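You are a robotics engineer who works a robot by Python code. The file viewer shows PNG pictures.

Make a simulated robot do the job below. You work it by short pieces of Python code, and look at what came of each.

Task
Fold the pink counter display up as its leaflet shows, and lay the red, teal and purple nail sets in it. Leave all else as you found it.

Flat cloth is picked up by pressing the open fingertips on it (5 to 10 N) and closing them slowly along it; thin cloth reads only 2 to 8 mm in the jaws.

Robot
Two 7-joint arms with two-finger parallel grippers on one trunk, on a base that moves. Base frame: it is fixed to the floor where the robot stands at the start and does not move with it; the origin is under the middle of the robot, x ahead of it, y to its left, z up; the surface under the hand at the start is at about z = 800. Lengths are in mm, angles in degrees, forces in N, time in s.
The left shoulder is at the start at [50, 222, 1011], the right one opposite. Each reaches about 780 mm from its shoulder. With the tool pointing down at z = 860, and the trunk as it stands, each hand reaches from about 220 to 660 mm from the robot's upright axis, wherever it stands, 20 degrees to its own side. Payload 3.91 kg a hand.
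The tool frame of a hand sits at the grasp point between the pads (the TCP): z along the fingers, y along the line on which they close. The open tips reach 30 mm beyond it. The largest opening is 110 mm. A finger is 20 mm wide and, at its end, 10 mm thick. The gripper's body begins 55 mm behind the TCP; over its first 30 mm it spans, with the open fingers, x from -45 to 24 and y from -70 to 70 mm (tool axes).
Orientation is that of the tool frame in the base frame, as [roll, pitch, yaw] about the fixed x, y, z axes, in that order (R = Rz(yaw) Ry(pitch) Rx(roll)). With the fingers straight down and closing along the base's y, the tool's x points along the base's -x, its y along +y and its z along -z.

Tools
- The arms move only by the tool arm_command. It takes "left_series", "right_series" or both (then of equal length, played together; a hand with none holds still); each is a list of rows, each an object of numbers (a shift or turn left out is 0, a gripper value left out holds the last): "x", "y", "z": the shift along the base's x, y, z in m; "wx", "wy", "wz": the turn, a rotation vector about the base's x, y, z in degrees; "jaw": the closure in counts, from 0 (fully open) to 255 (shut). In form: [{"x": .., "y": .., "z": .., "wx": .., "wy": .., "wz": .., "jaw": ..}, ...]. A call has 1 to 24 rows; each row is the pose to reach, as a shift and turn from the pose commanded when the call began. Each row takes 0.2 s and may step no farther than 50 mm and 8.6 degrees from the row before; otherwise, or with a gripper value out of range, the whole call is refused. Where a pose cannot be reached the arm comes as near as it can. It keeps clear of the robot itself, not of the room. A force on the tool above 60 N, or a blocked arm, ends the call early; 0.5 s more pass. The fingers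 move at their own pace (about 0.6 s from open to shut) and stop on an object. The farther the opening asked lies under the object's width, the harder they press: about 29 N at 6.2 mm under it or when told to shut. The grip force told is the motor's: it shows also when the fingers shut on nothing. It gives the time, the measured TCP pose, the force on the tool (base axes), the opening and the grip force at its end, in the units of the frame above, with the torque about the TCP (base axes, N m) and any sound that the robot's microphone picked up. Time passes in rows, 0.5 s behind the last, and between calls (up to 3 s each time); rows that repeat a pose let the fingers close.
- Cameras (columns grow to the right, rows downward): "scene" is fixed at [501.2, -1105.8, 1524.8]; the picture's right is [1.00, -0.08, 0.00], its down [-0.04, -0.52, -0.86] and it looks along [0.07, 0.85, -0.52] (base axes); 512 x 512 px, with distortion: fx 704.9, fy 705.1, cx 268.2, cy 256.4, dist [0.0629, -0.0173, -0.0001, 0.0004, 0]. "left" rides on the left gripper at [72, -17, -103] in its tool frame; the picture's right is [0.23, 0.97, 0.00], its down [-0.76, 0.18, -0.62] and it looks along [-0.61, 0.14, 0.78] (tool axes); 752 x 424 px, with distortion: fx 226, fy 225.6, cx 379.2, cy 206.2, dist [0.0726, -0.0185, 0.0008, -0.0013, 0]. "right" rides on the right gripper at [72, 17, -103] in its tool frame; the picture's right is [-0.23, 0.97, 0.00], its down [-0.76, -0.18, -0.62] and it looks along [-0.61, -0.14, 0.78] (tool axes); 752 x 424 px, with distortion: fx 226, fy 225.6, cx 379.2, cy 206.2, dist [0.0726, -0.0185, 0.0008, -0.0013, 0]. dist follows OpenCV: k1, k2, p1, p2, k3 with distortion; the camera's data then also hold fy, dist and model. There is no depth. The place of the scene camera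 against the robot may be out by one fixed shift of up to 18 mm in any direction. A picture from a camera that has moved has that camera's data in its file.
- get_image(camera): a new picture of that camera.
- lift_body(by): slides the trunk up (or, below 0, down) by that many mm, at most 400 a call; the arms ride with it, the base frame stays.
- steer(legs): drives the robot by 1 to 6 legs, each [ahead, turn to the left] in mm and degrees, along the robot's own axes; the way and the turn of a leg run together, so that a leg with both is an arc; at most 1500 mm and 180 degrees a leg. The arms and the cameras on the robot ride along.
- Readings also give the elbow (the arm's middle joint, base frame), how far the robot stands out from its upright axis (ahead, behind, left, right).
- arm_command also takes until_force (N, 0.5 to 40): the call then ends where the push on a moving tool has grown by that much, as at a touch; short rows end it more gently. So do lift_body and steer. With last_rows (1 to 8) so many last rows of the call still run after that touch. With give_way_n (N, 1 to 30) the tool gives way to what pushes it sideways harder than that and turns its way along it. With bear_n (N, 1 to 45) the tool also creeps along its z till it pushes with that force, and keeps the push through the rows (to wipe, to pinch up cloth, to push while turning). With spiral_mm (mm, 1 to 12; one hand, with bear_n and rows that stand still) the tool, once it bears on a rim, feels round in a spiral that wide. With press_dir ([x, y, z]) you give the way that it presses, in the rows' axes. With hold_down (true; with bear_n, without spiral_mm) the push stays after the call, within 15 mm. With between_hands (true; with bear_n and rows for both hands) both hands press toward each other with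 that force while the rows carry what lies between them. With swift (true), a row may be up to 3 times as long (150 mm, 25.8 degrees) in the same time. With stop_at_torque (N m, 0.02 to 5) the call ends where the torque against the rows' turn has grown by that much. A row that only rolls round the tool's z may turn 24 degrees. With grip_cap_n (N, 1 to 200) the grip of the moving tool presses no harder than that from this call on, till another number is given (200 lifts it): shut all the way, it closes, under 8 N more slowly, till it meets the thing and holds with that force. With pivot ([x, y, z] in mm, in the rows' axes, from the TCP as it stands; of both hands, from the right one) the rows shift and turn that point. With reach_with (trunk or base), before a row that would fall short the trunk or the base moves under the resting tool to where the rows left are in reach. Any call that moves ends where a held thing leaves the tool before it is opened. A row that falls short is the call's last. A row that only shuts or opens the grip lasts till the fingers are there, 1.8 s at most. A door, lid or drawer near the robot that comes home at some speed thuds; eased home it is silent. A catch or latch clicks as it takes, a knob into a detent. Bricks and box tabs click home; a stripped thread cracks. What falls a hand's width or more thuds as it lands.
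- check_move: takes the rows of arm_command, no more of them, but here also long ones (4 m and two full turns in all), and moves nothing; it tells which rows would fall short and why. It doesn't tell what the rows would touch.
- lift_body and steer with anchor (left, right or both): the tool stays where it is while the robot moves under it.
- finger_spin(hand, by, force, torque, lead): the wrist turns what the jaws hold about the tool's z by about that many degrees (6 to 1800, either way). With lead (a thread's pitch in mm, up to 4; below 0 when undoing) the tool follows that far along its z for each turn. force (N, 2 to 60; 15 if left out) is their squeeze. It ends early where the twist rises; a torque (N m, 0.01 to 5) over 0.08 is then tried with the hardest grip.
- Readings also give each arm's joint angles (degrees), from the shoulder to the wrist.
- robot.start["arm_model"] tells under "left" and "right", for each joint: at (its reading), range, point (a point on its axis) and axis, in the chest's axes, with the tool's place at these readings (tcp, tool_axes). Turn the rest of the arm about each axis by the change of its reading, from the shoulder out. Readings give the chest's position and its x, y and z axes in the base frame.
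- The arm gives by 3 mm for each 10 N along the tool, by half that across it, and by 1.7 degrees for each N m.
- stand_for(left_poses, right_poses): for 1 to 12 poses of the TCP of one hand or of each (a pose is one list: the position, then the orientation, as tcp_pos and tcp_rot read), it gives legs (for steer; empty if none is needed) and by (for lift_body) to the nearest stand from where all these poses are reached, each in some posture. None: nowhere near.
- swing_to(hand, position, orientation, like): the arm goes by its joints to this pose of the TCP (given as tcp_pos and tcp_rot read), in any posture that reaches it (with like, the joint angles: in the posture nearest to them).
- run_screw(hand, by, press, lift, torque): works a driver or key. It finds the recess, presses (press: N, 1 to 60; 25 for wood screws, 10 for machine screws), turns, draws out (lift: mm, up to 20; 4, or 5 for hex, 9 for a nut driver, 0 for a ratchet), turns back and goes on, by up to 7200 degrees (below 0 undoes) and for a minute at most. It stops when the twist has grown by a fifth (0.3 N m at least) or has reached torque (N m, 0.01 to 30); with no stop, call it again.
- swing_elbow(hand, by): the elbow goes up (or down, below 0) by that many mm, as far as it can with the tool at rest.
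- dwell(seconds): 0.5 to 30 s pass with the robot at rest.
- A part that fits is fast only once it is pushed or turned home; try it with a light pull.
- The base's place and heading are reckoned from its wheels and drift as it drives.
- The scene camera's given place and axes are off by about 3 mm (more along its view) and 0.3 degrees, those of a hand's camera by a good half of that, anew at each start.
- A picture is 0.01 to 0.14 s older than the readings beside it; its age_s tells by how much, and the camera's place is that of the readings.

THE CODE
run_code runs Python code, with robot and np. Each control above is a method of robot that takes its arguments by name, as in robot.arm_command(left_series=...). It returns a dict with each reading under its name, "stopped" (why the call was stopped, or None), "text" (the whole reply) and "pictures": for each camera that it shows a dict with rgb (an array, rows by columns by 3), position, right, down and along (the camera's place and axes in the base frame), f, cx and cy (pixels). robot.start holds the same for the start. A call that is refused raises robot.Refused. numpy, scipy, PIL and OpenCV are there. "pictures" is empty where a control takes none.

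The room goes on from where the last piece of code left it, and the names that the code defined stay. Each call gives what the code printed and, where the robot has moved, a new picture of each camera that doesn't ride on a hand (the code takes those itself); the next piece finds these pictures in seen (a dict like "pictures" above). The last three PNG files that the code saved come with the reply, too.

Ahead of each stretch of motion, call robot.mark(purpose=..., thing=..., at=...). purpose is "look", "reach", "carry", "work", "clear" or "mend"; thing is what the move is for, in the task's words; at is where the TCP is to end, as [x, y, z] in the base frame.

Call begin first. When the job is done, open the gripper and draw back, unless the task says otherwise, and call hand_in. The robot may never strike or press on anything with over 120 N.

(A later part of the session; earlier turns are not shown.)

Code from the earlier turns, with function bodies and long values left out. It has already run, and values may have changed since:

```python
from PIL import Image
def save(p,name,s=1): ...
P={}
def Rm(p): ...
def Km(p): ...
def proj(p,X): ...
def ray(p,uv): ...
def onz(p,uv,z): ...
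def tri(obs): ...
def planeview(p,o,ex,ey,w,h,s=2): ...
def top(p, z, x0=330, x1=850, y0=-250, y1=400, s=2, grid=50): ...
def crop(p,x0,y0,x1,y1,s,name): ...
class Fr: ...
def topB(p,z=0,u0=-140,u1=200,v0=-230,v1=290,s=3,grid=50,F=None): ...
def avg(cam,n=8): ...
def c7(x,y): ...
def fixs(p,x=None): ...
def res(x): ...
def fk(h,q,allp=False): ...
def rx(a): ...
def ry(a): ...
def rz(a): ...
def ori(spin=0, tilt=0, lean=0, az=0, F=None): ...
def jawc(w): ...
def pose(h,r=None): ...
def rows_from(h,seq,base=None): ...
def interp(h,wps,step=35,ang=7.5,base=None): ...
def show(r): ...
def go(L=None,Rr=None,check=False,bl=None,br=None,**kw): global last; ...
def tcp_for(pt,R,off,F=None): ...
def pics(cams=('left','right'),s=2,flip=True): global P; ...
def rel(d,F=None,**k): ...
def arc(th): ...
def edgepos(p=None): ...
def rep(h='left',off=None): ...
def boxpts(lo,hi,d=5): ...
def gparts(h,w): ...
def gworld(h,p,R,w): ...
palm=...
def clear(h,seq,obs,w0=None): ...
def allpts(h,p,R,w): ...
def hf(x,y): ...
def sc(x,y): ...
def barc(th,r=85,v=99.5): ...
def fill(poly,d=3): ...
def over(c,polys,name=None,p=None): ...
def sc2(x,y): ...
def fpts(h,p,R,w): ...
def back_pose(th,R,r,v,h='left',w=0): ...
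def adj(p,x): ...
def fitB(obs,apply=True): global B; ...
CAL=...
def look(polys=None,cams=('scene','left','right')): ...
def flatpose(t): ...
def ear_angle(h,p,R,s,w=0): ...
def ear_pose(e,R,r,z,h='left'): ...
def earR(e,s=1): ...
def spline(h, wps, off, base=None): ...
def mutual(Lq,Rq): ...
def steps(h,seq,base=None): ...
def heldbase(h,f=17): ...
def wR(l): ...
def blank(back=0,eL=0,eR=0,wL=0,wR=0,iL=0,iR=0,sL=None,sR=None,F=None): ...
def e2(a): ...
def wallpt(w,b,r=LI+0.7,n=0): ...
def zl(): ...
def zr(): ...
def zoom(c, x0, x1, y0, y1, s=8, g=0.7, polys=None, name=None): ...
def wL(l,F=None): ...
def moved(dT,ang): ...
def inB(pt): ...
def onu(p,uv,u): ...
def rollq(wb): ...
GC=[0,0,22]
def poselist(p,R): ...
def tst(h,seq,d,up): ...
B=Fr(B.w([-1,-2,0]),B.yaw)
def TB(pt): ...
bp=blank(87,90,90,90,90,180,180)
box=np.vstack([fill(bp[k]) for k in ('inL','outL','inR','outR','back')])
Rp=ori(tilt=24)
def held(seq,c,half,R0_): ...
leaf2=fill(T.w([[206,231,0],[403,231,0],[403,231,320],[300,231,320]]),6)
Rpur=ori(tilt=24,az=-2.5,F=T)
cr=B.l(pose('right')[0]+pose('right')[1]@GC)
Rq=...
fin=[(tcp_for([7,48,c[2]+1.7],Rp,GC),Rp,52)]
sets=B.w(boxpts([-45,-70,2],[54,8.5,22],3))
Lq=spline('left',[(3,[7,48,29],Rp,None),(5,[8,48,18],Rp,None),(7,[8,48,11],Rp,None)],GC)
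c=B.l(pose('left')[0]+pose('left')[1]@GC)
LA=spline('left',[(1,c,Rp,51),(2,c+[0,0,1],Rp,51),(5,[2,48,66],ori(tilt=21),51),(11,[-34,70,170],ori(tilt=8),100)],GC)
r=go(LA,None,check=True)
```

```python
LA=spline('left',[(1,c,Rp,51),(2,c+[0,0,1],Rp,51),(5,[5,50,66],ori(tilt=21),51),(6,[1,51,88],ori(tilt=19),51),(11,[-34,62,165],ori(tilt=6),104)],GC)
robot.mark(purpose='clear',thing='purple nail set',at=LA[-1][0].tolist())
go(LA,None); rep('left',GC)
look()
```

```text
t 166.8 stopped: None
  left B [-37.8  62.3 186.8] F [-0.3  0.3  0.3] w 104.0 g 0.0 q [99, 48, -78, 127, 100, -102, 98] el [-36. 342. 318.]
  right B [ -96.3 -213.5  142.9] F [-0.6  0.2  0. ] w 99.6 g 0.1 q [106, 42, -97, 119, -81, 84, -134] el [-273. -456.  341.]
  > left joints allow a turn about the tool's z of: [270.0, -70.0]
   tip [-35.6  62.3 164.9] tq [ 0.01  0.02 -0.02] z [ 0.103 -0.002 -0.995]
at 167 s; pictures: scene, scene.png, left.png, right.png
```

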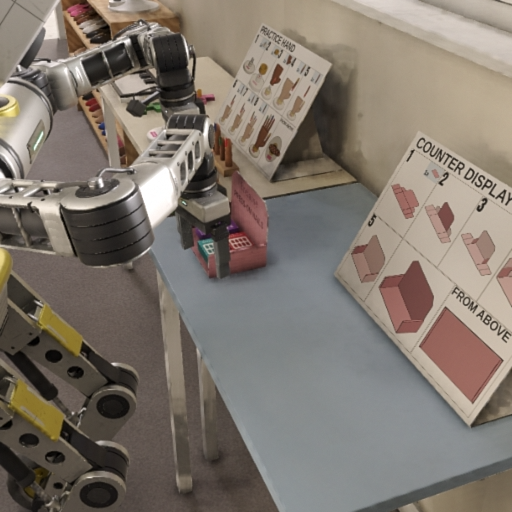

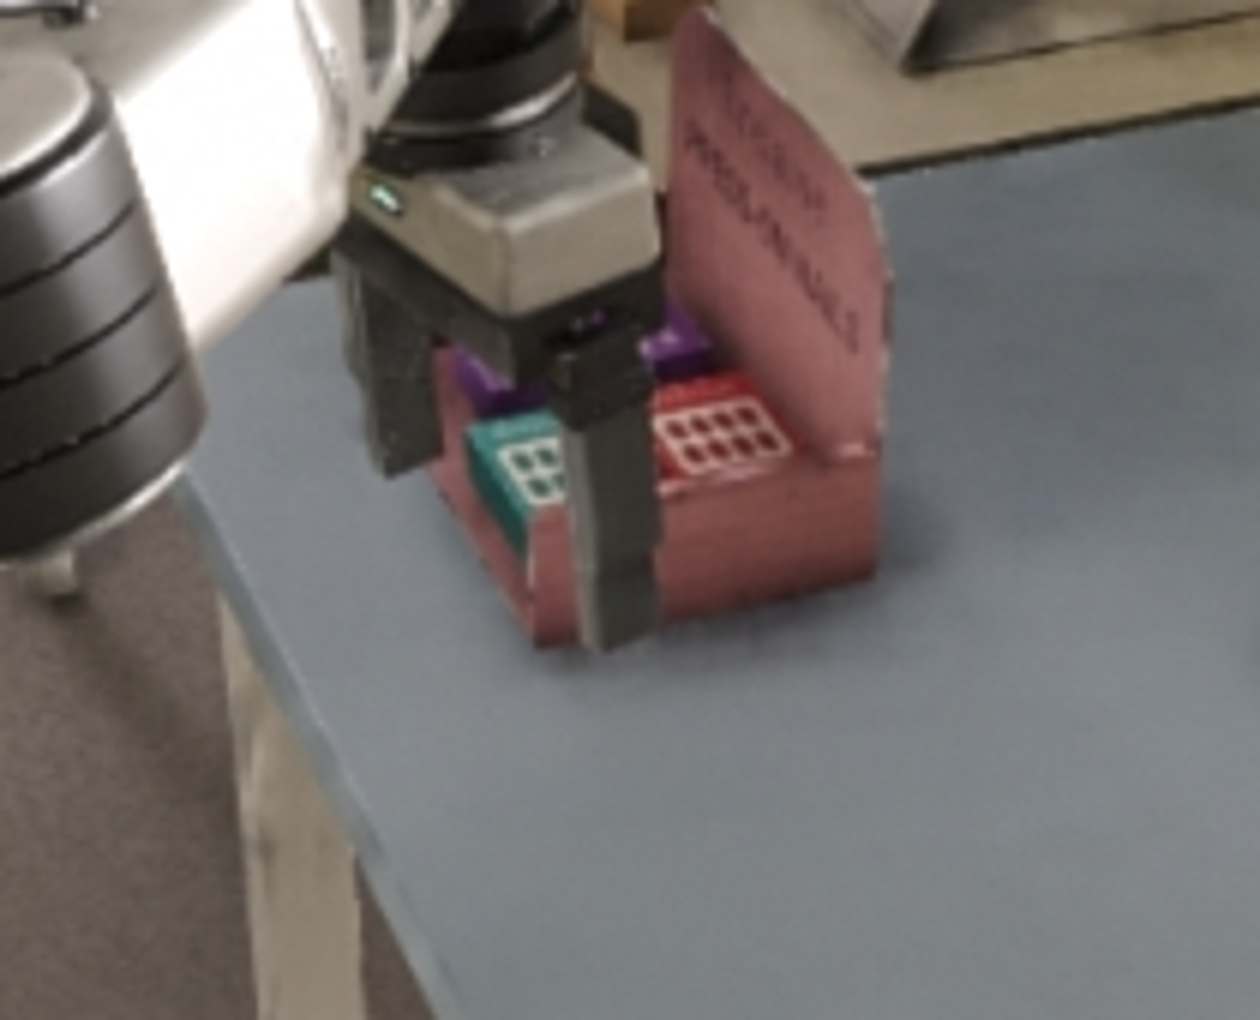

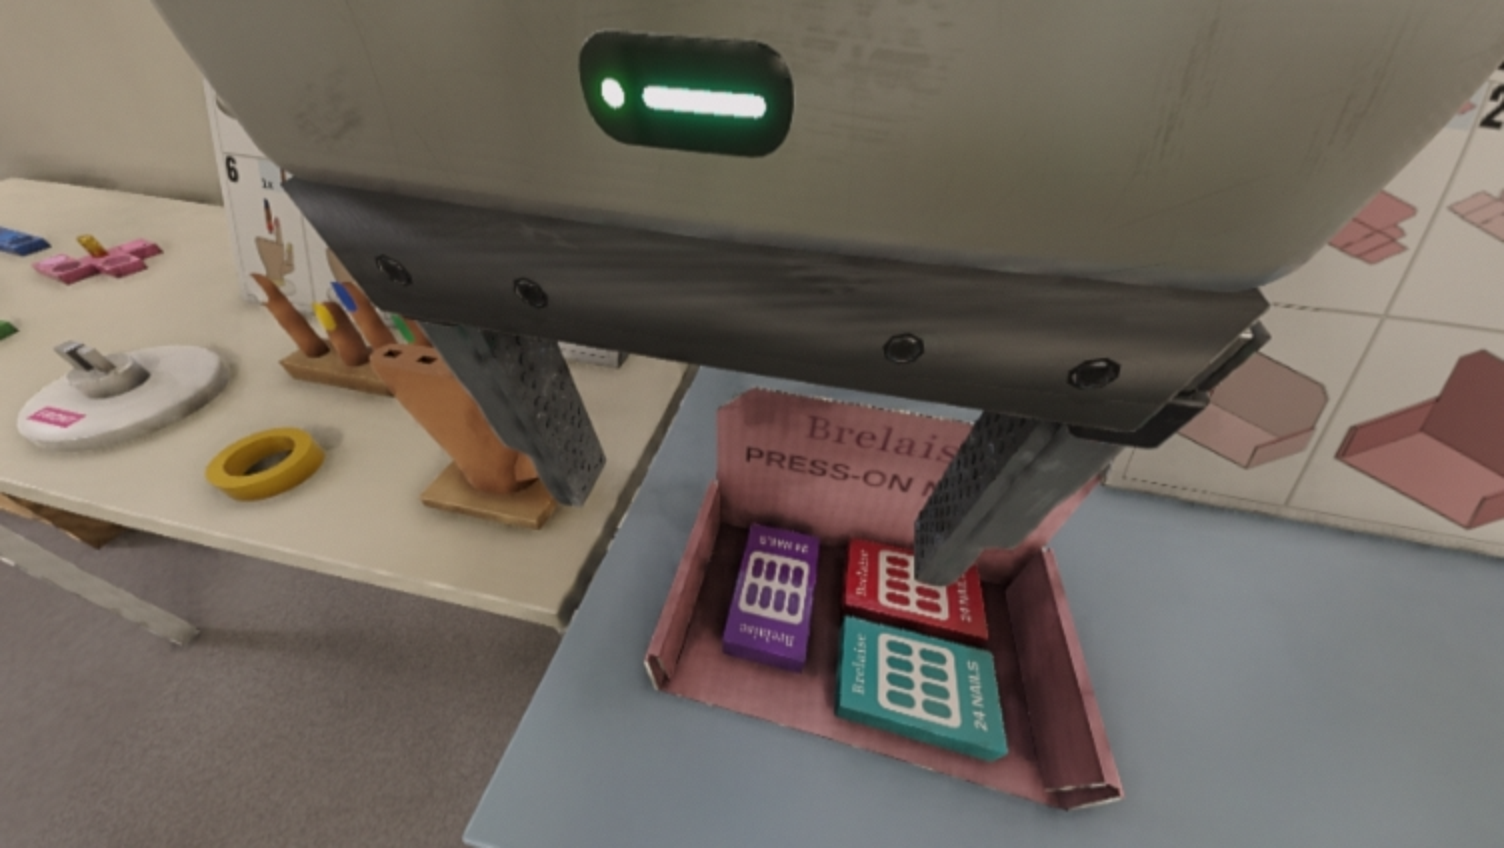

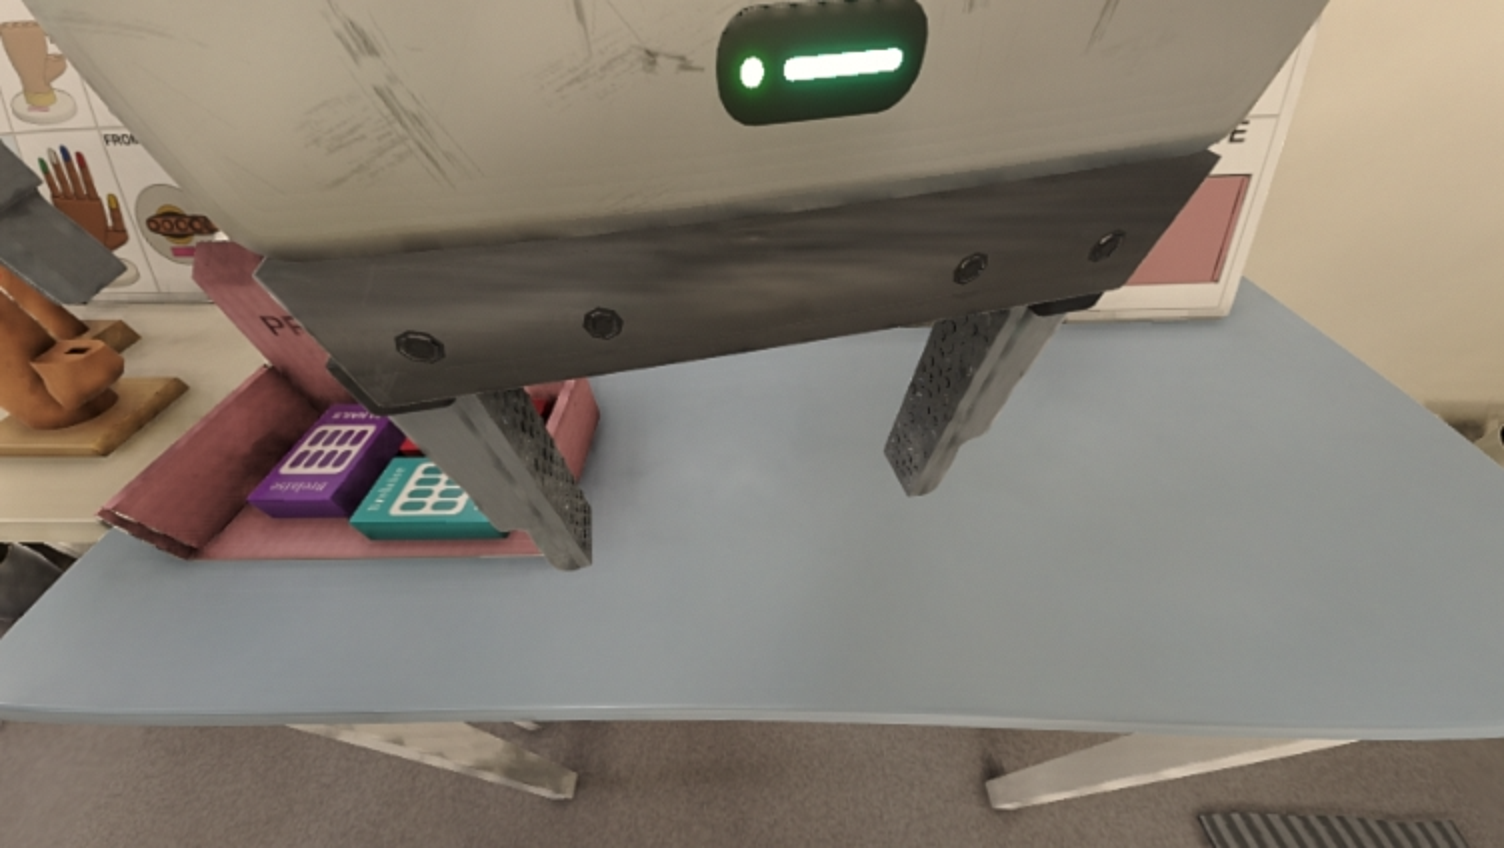

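```python
X,e=tri([(P['left'],hf(750,390)),(P['right'],hf(197,241))]); x=B.l(X); print(x.round(1),e,'back angle',round(np.degrees(np.arctan2(x[2]-1,x[0]-58)),1))
a=robot.start['pictures']['scene']['rgb']; b=avg('scene',4)['rgb']
Image.fromarray(np.hstack([a,b])).resize((1792,896),Image.BICUBIC).save('a.png')
P['left']=adj(avg('left',6),CAL['left']); zoom('left',310,575,185,415,4,name='b')
```

```text
[ 67.2  80.2 125.8] [1.4, 1.4] back angle 85.8
at 167 s; pictures: a.png, b.png
```

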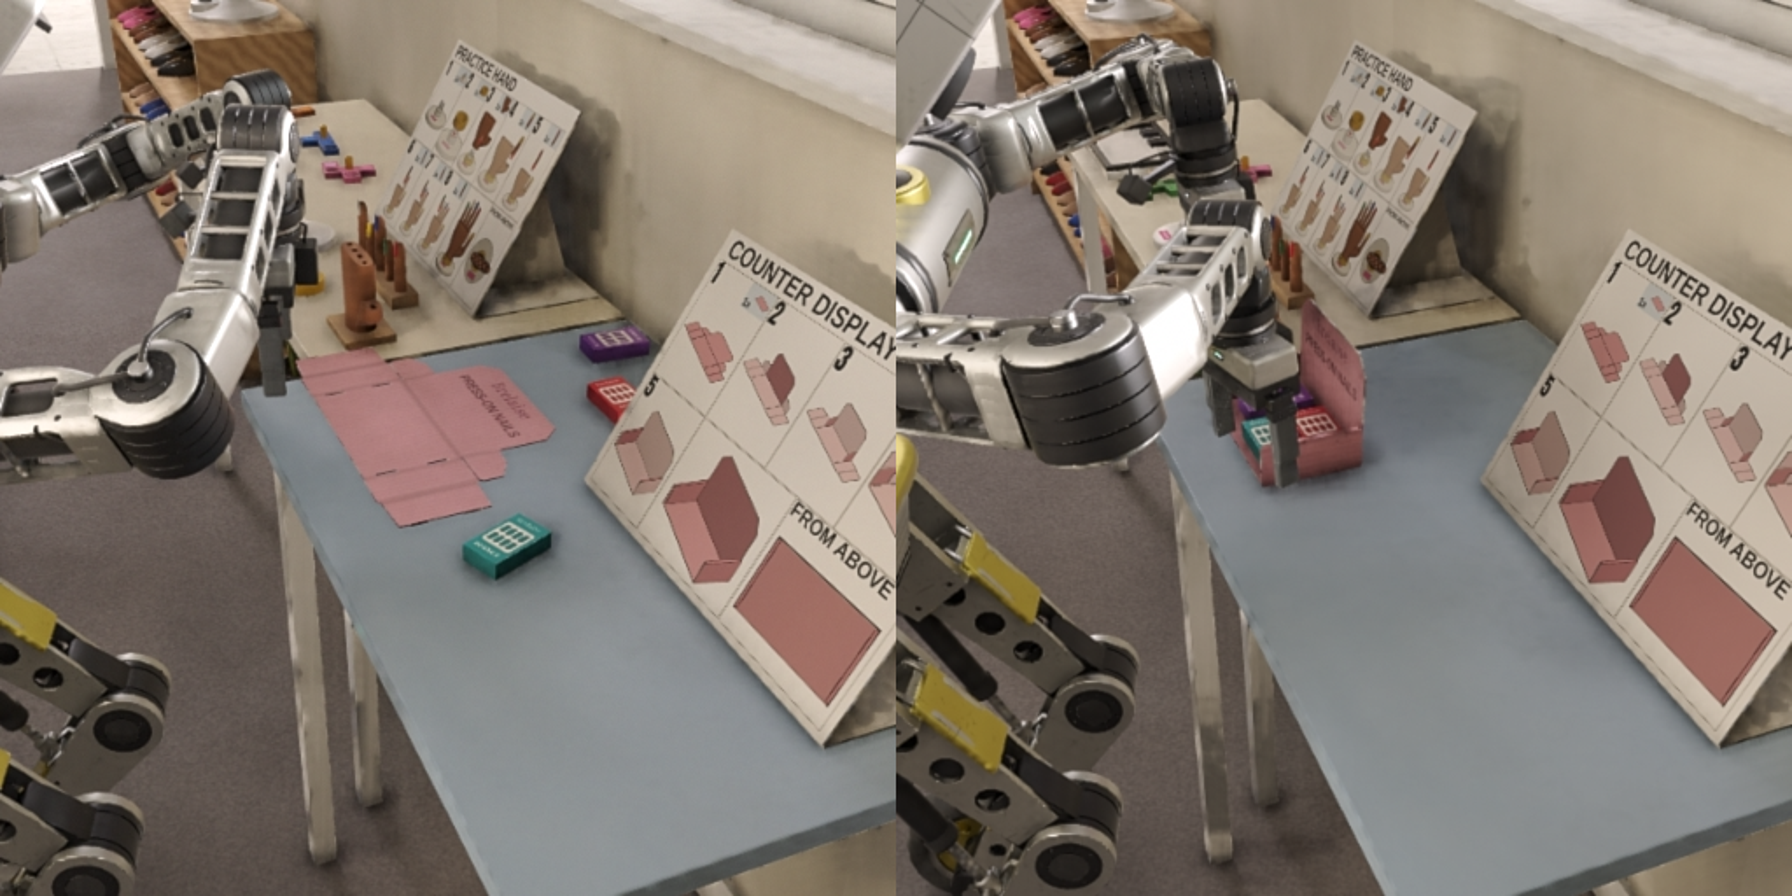

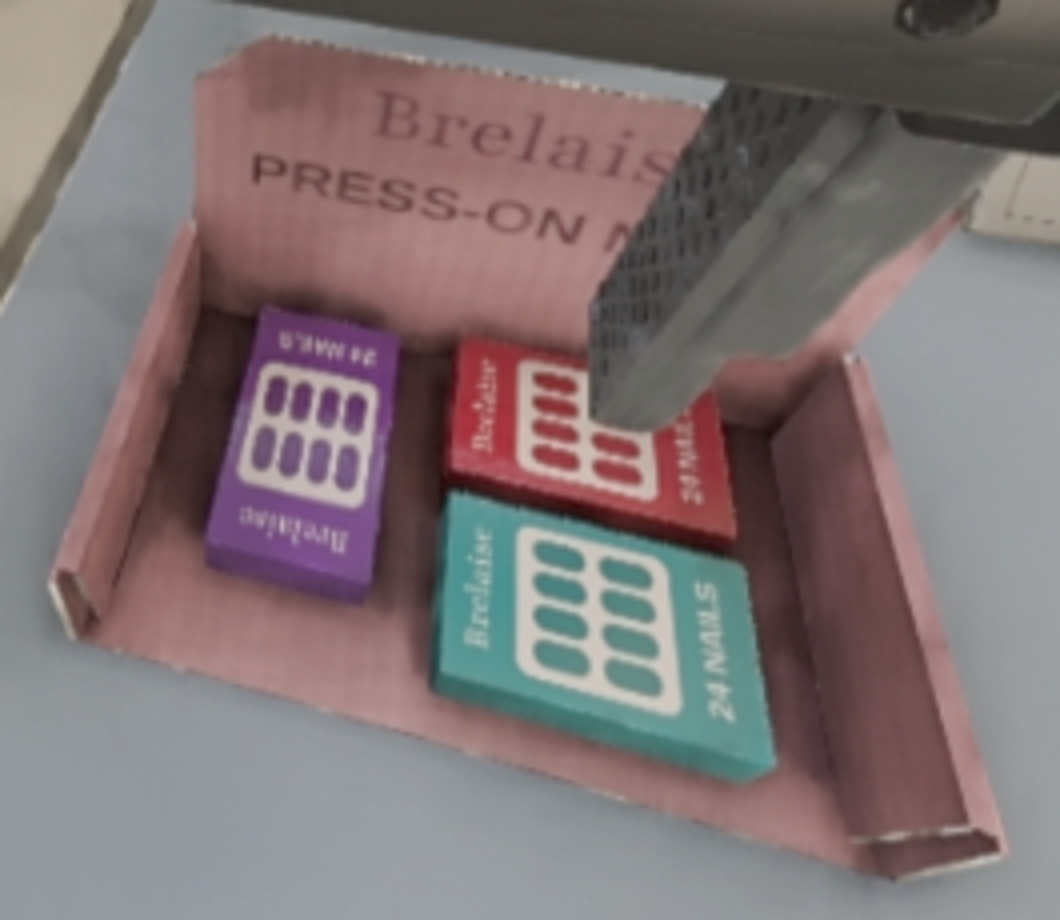

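Request:
hand_in()

```text
Handed in.
```

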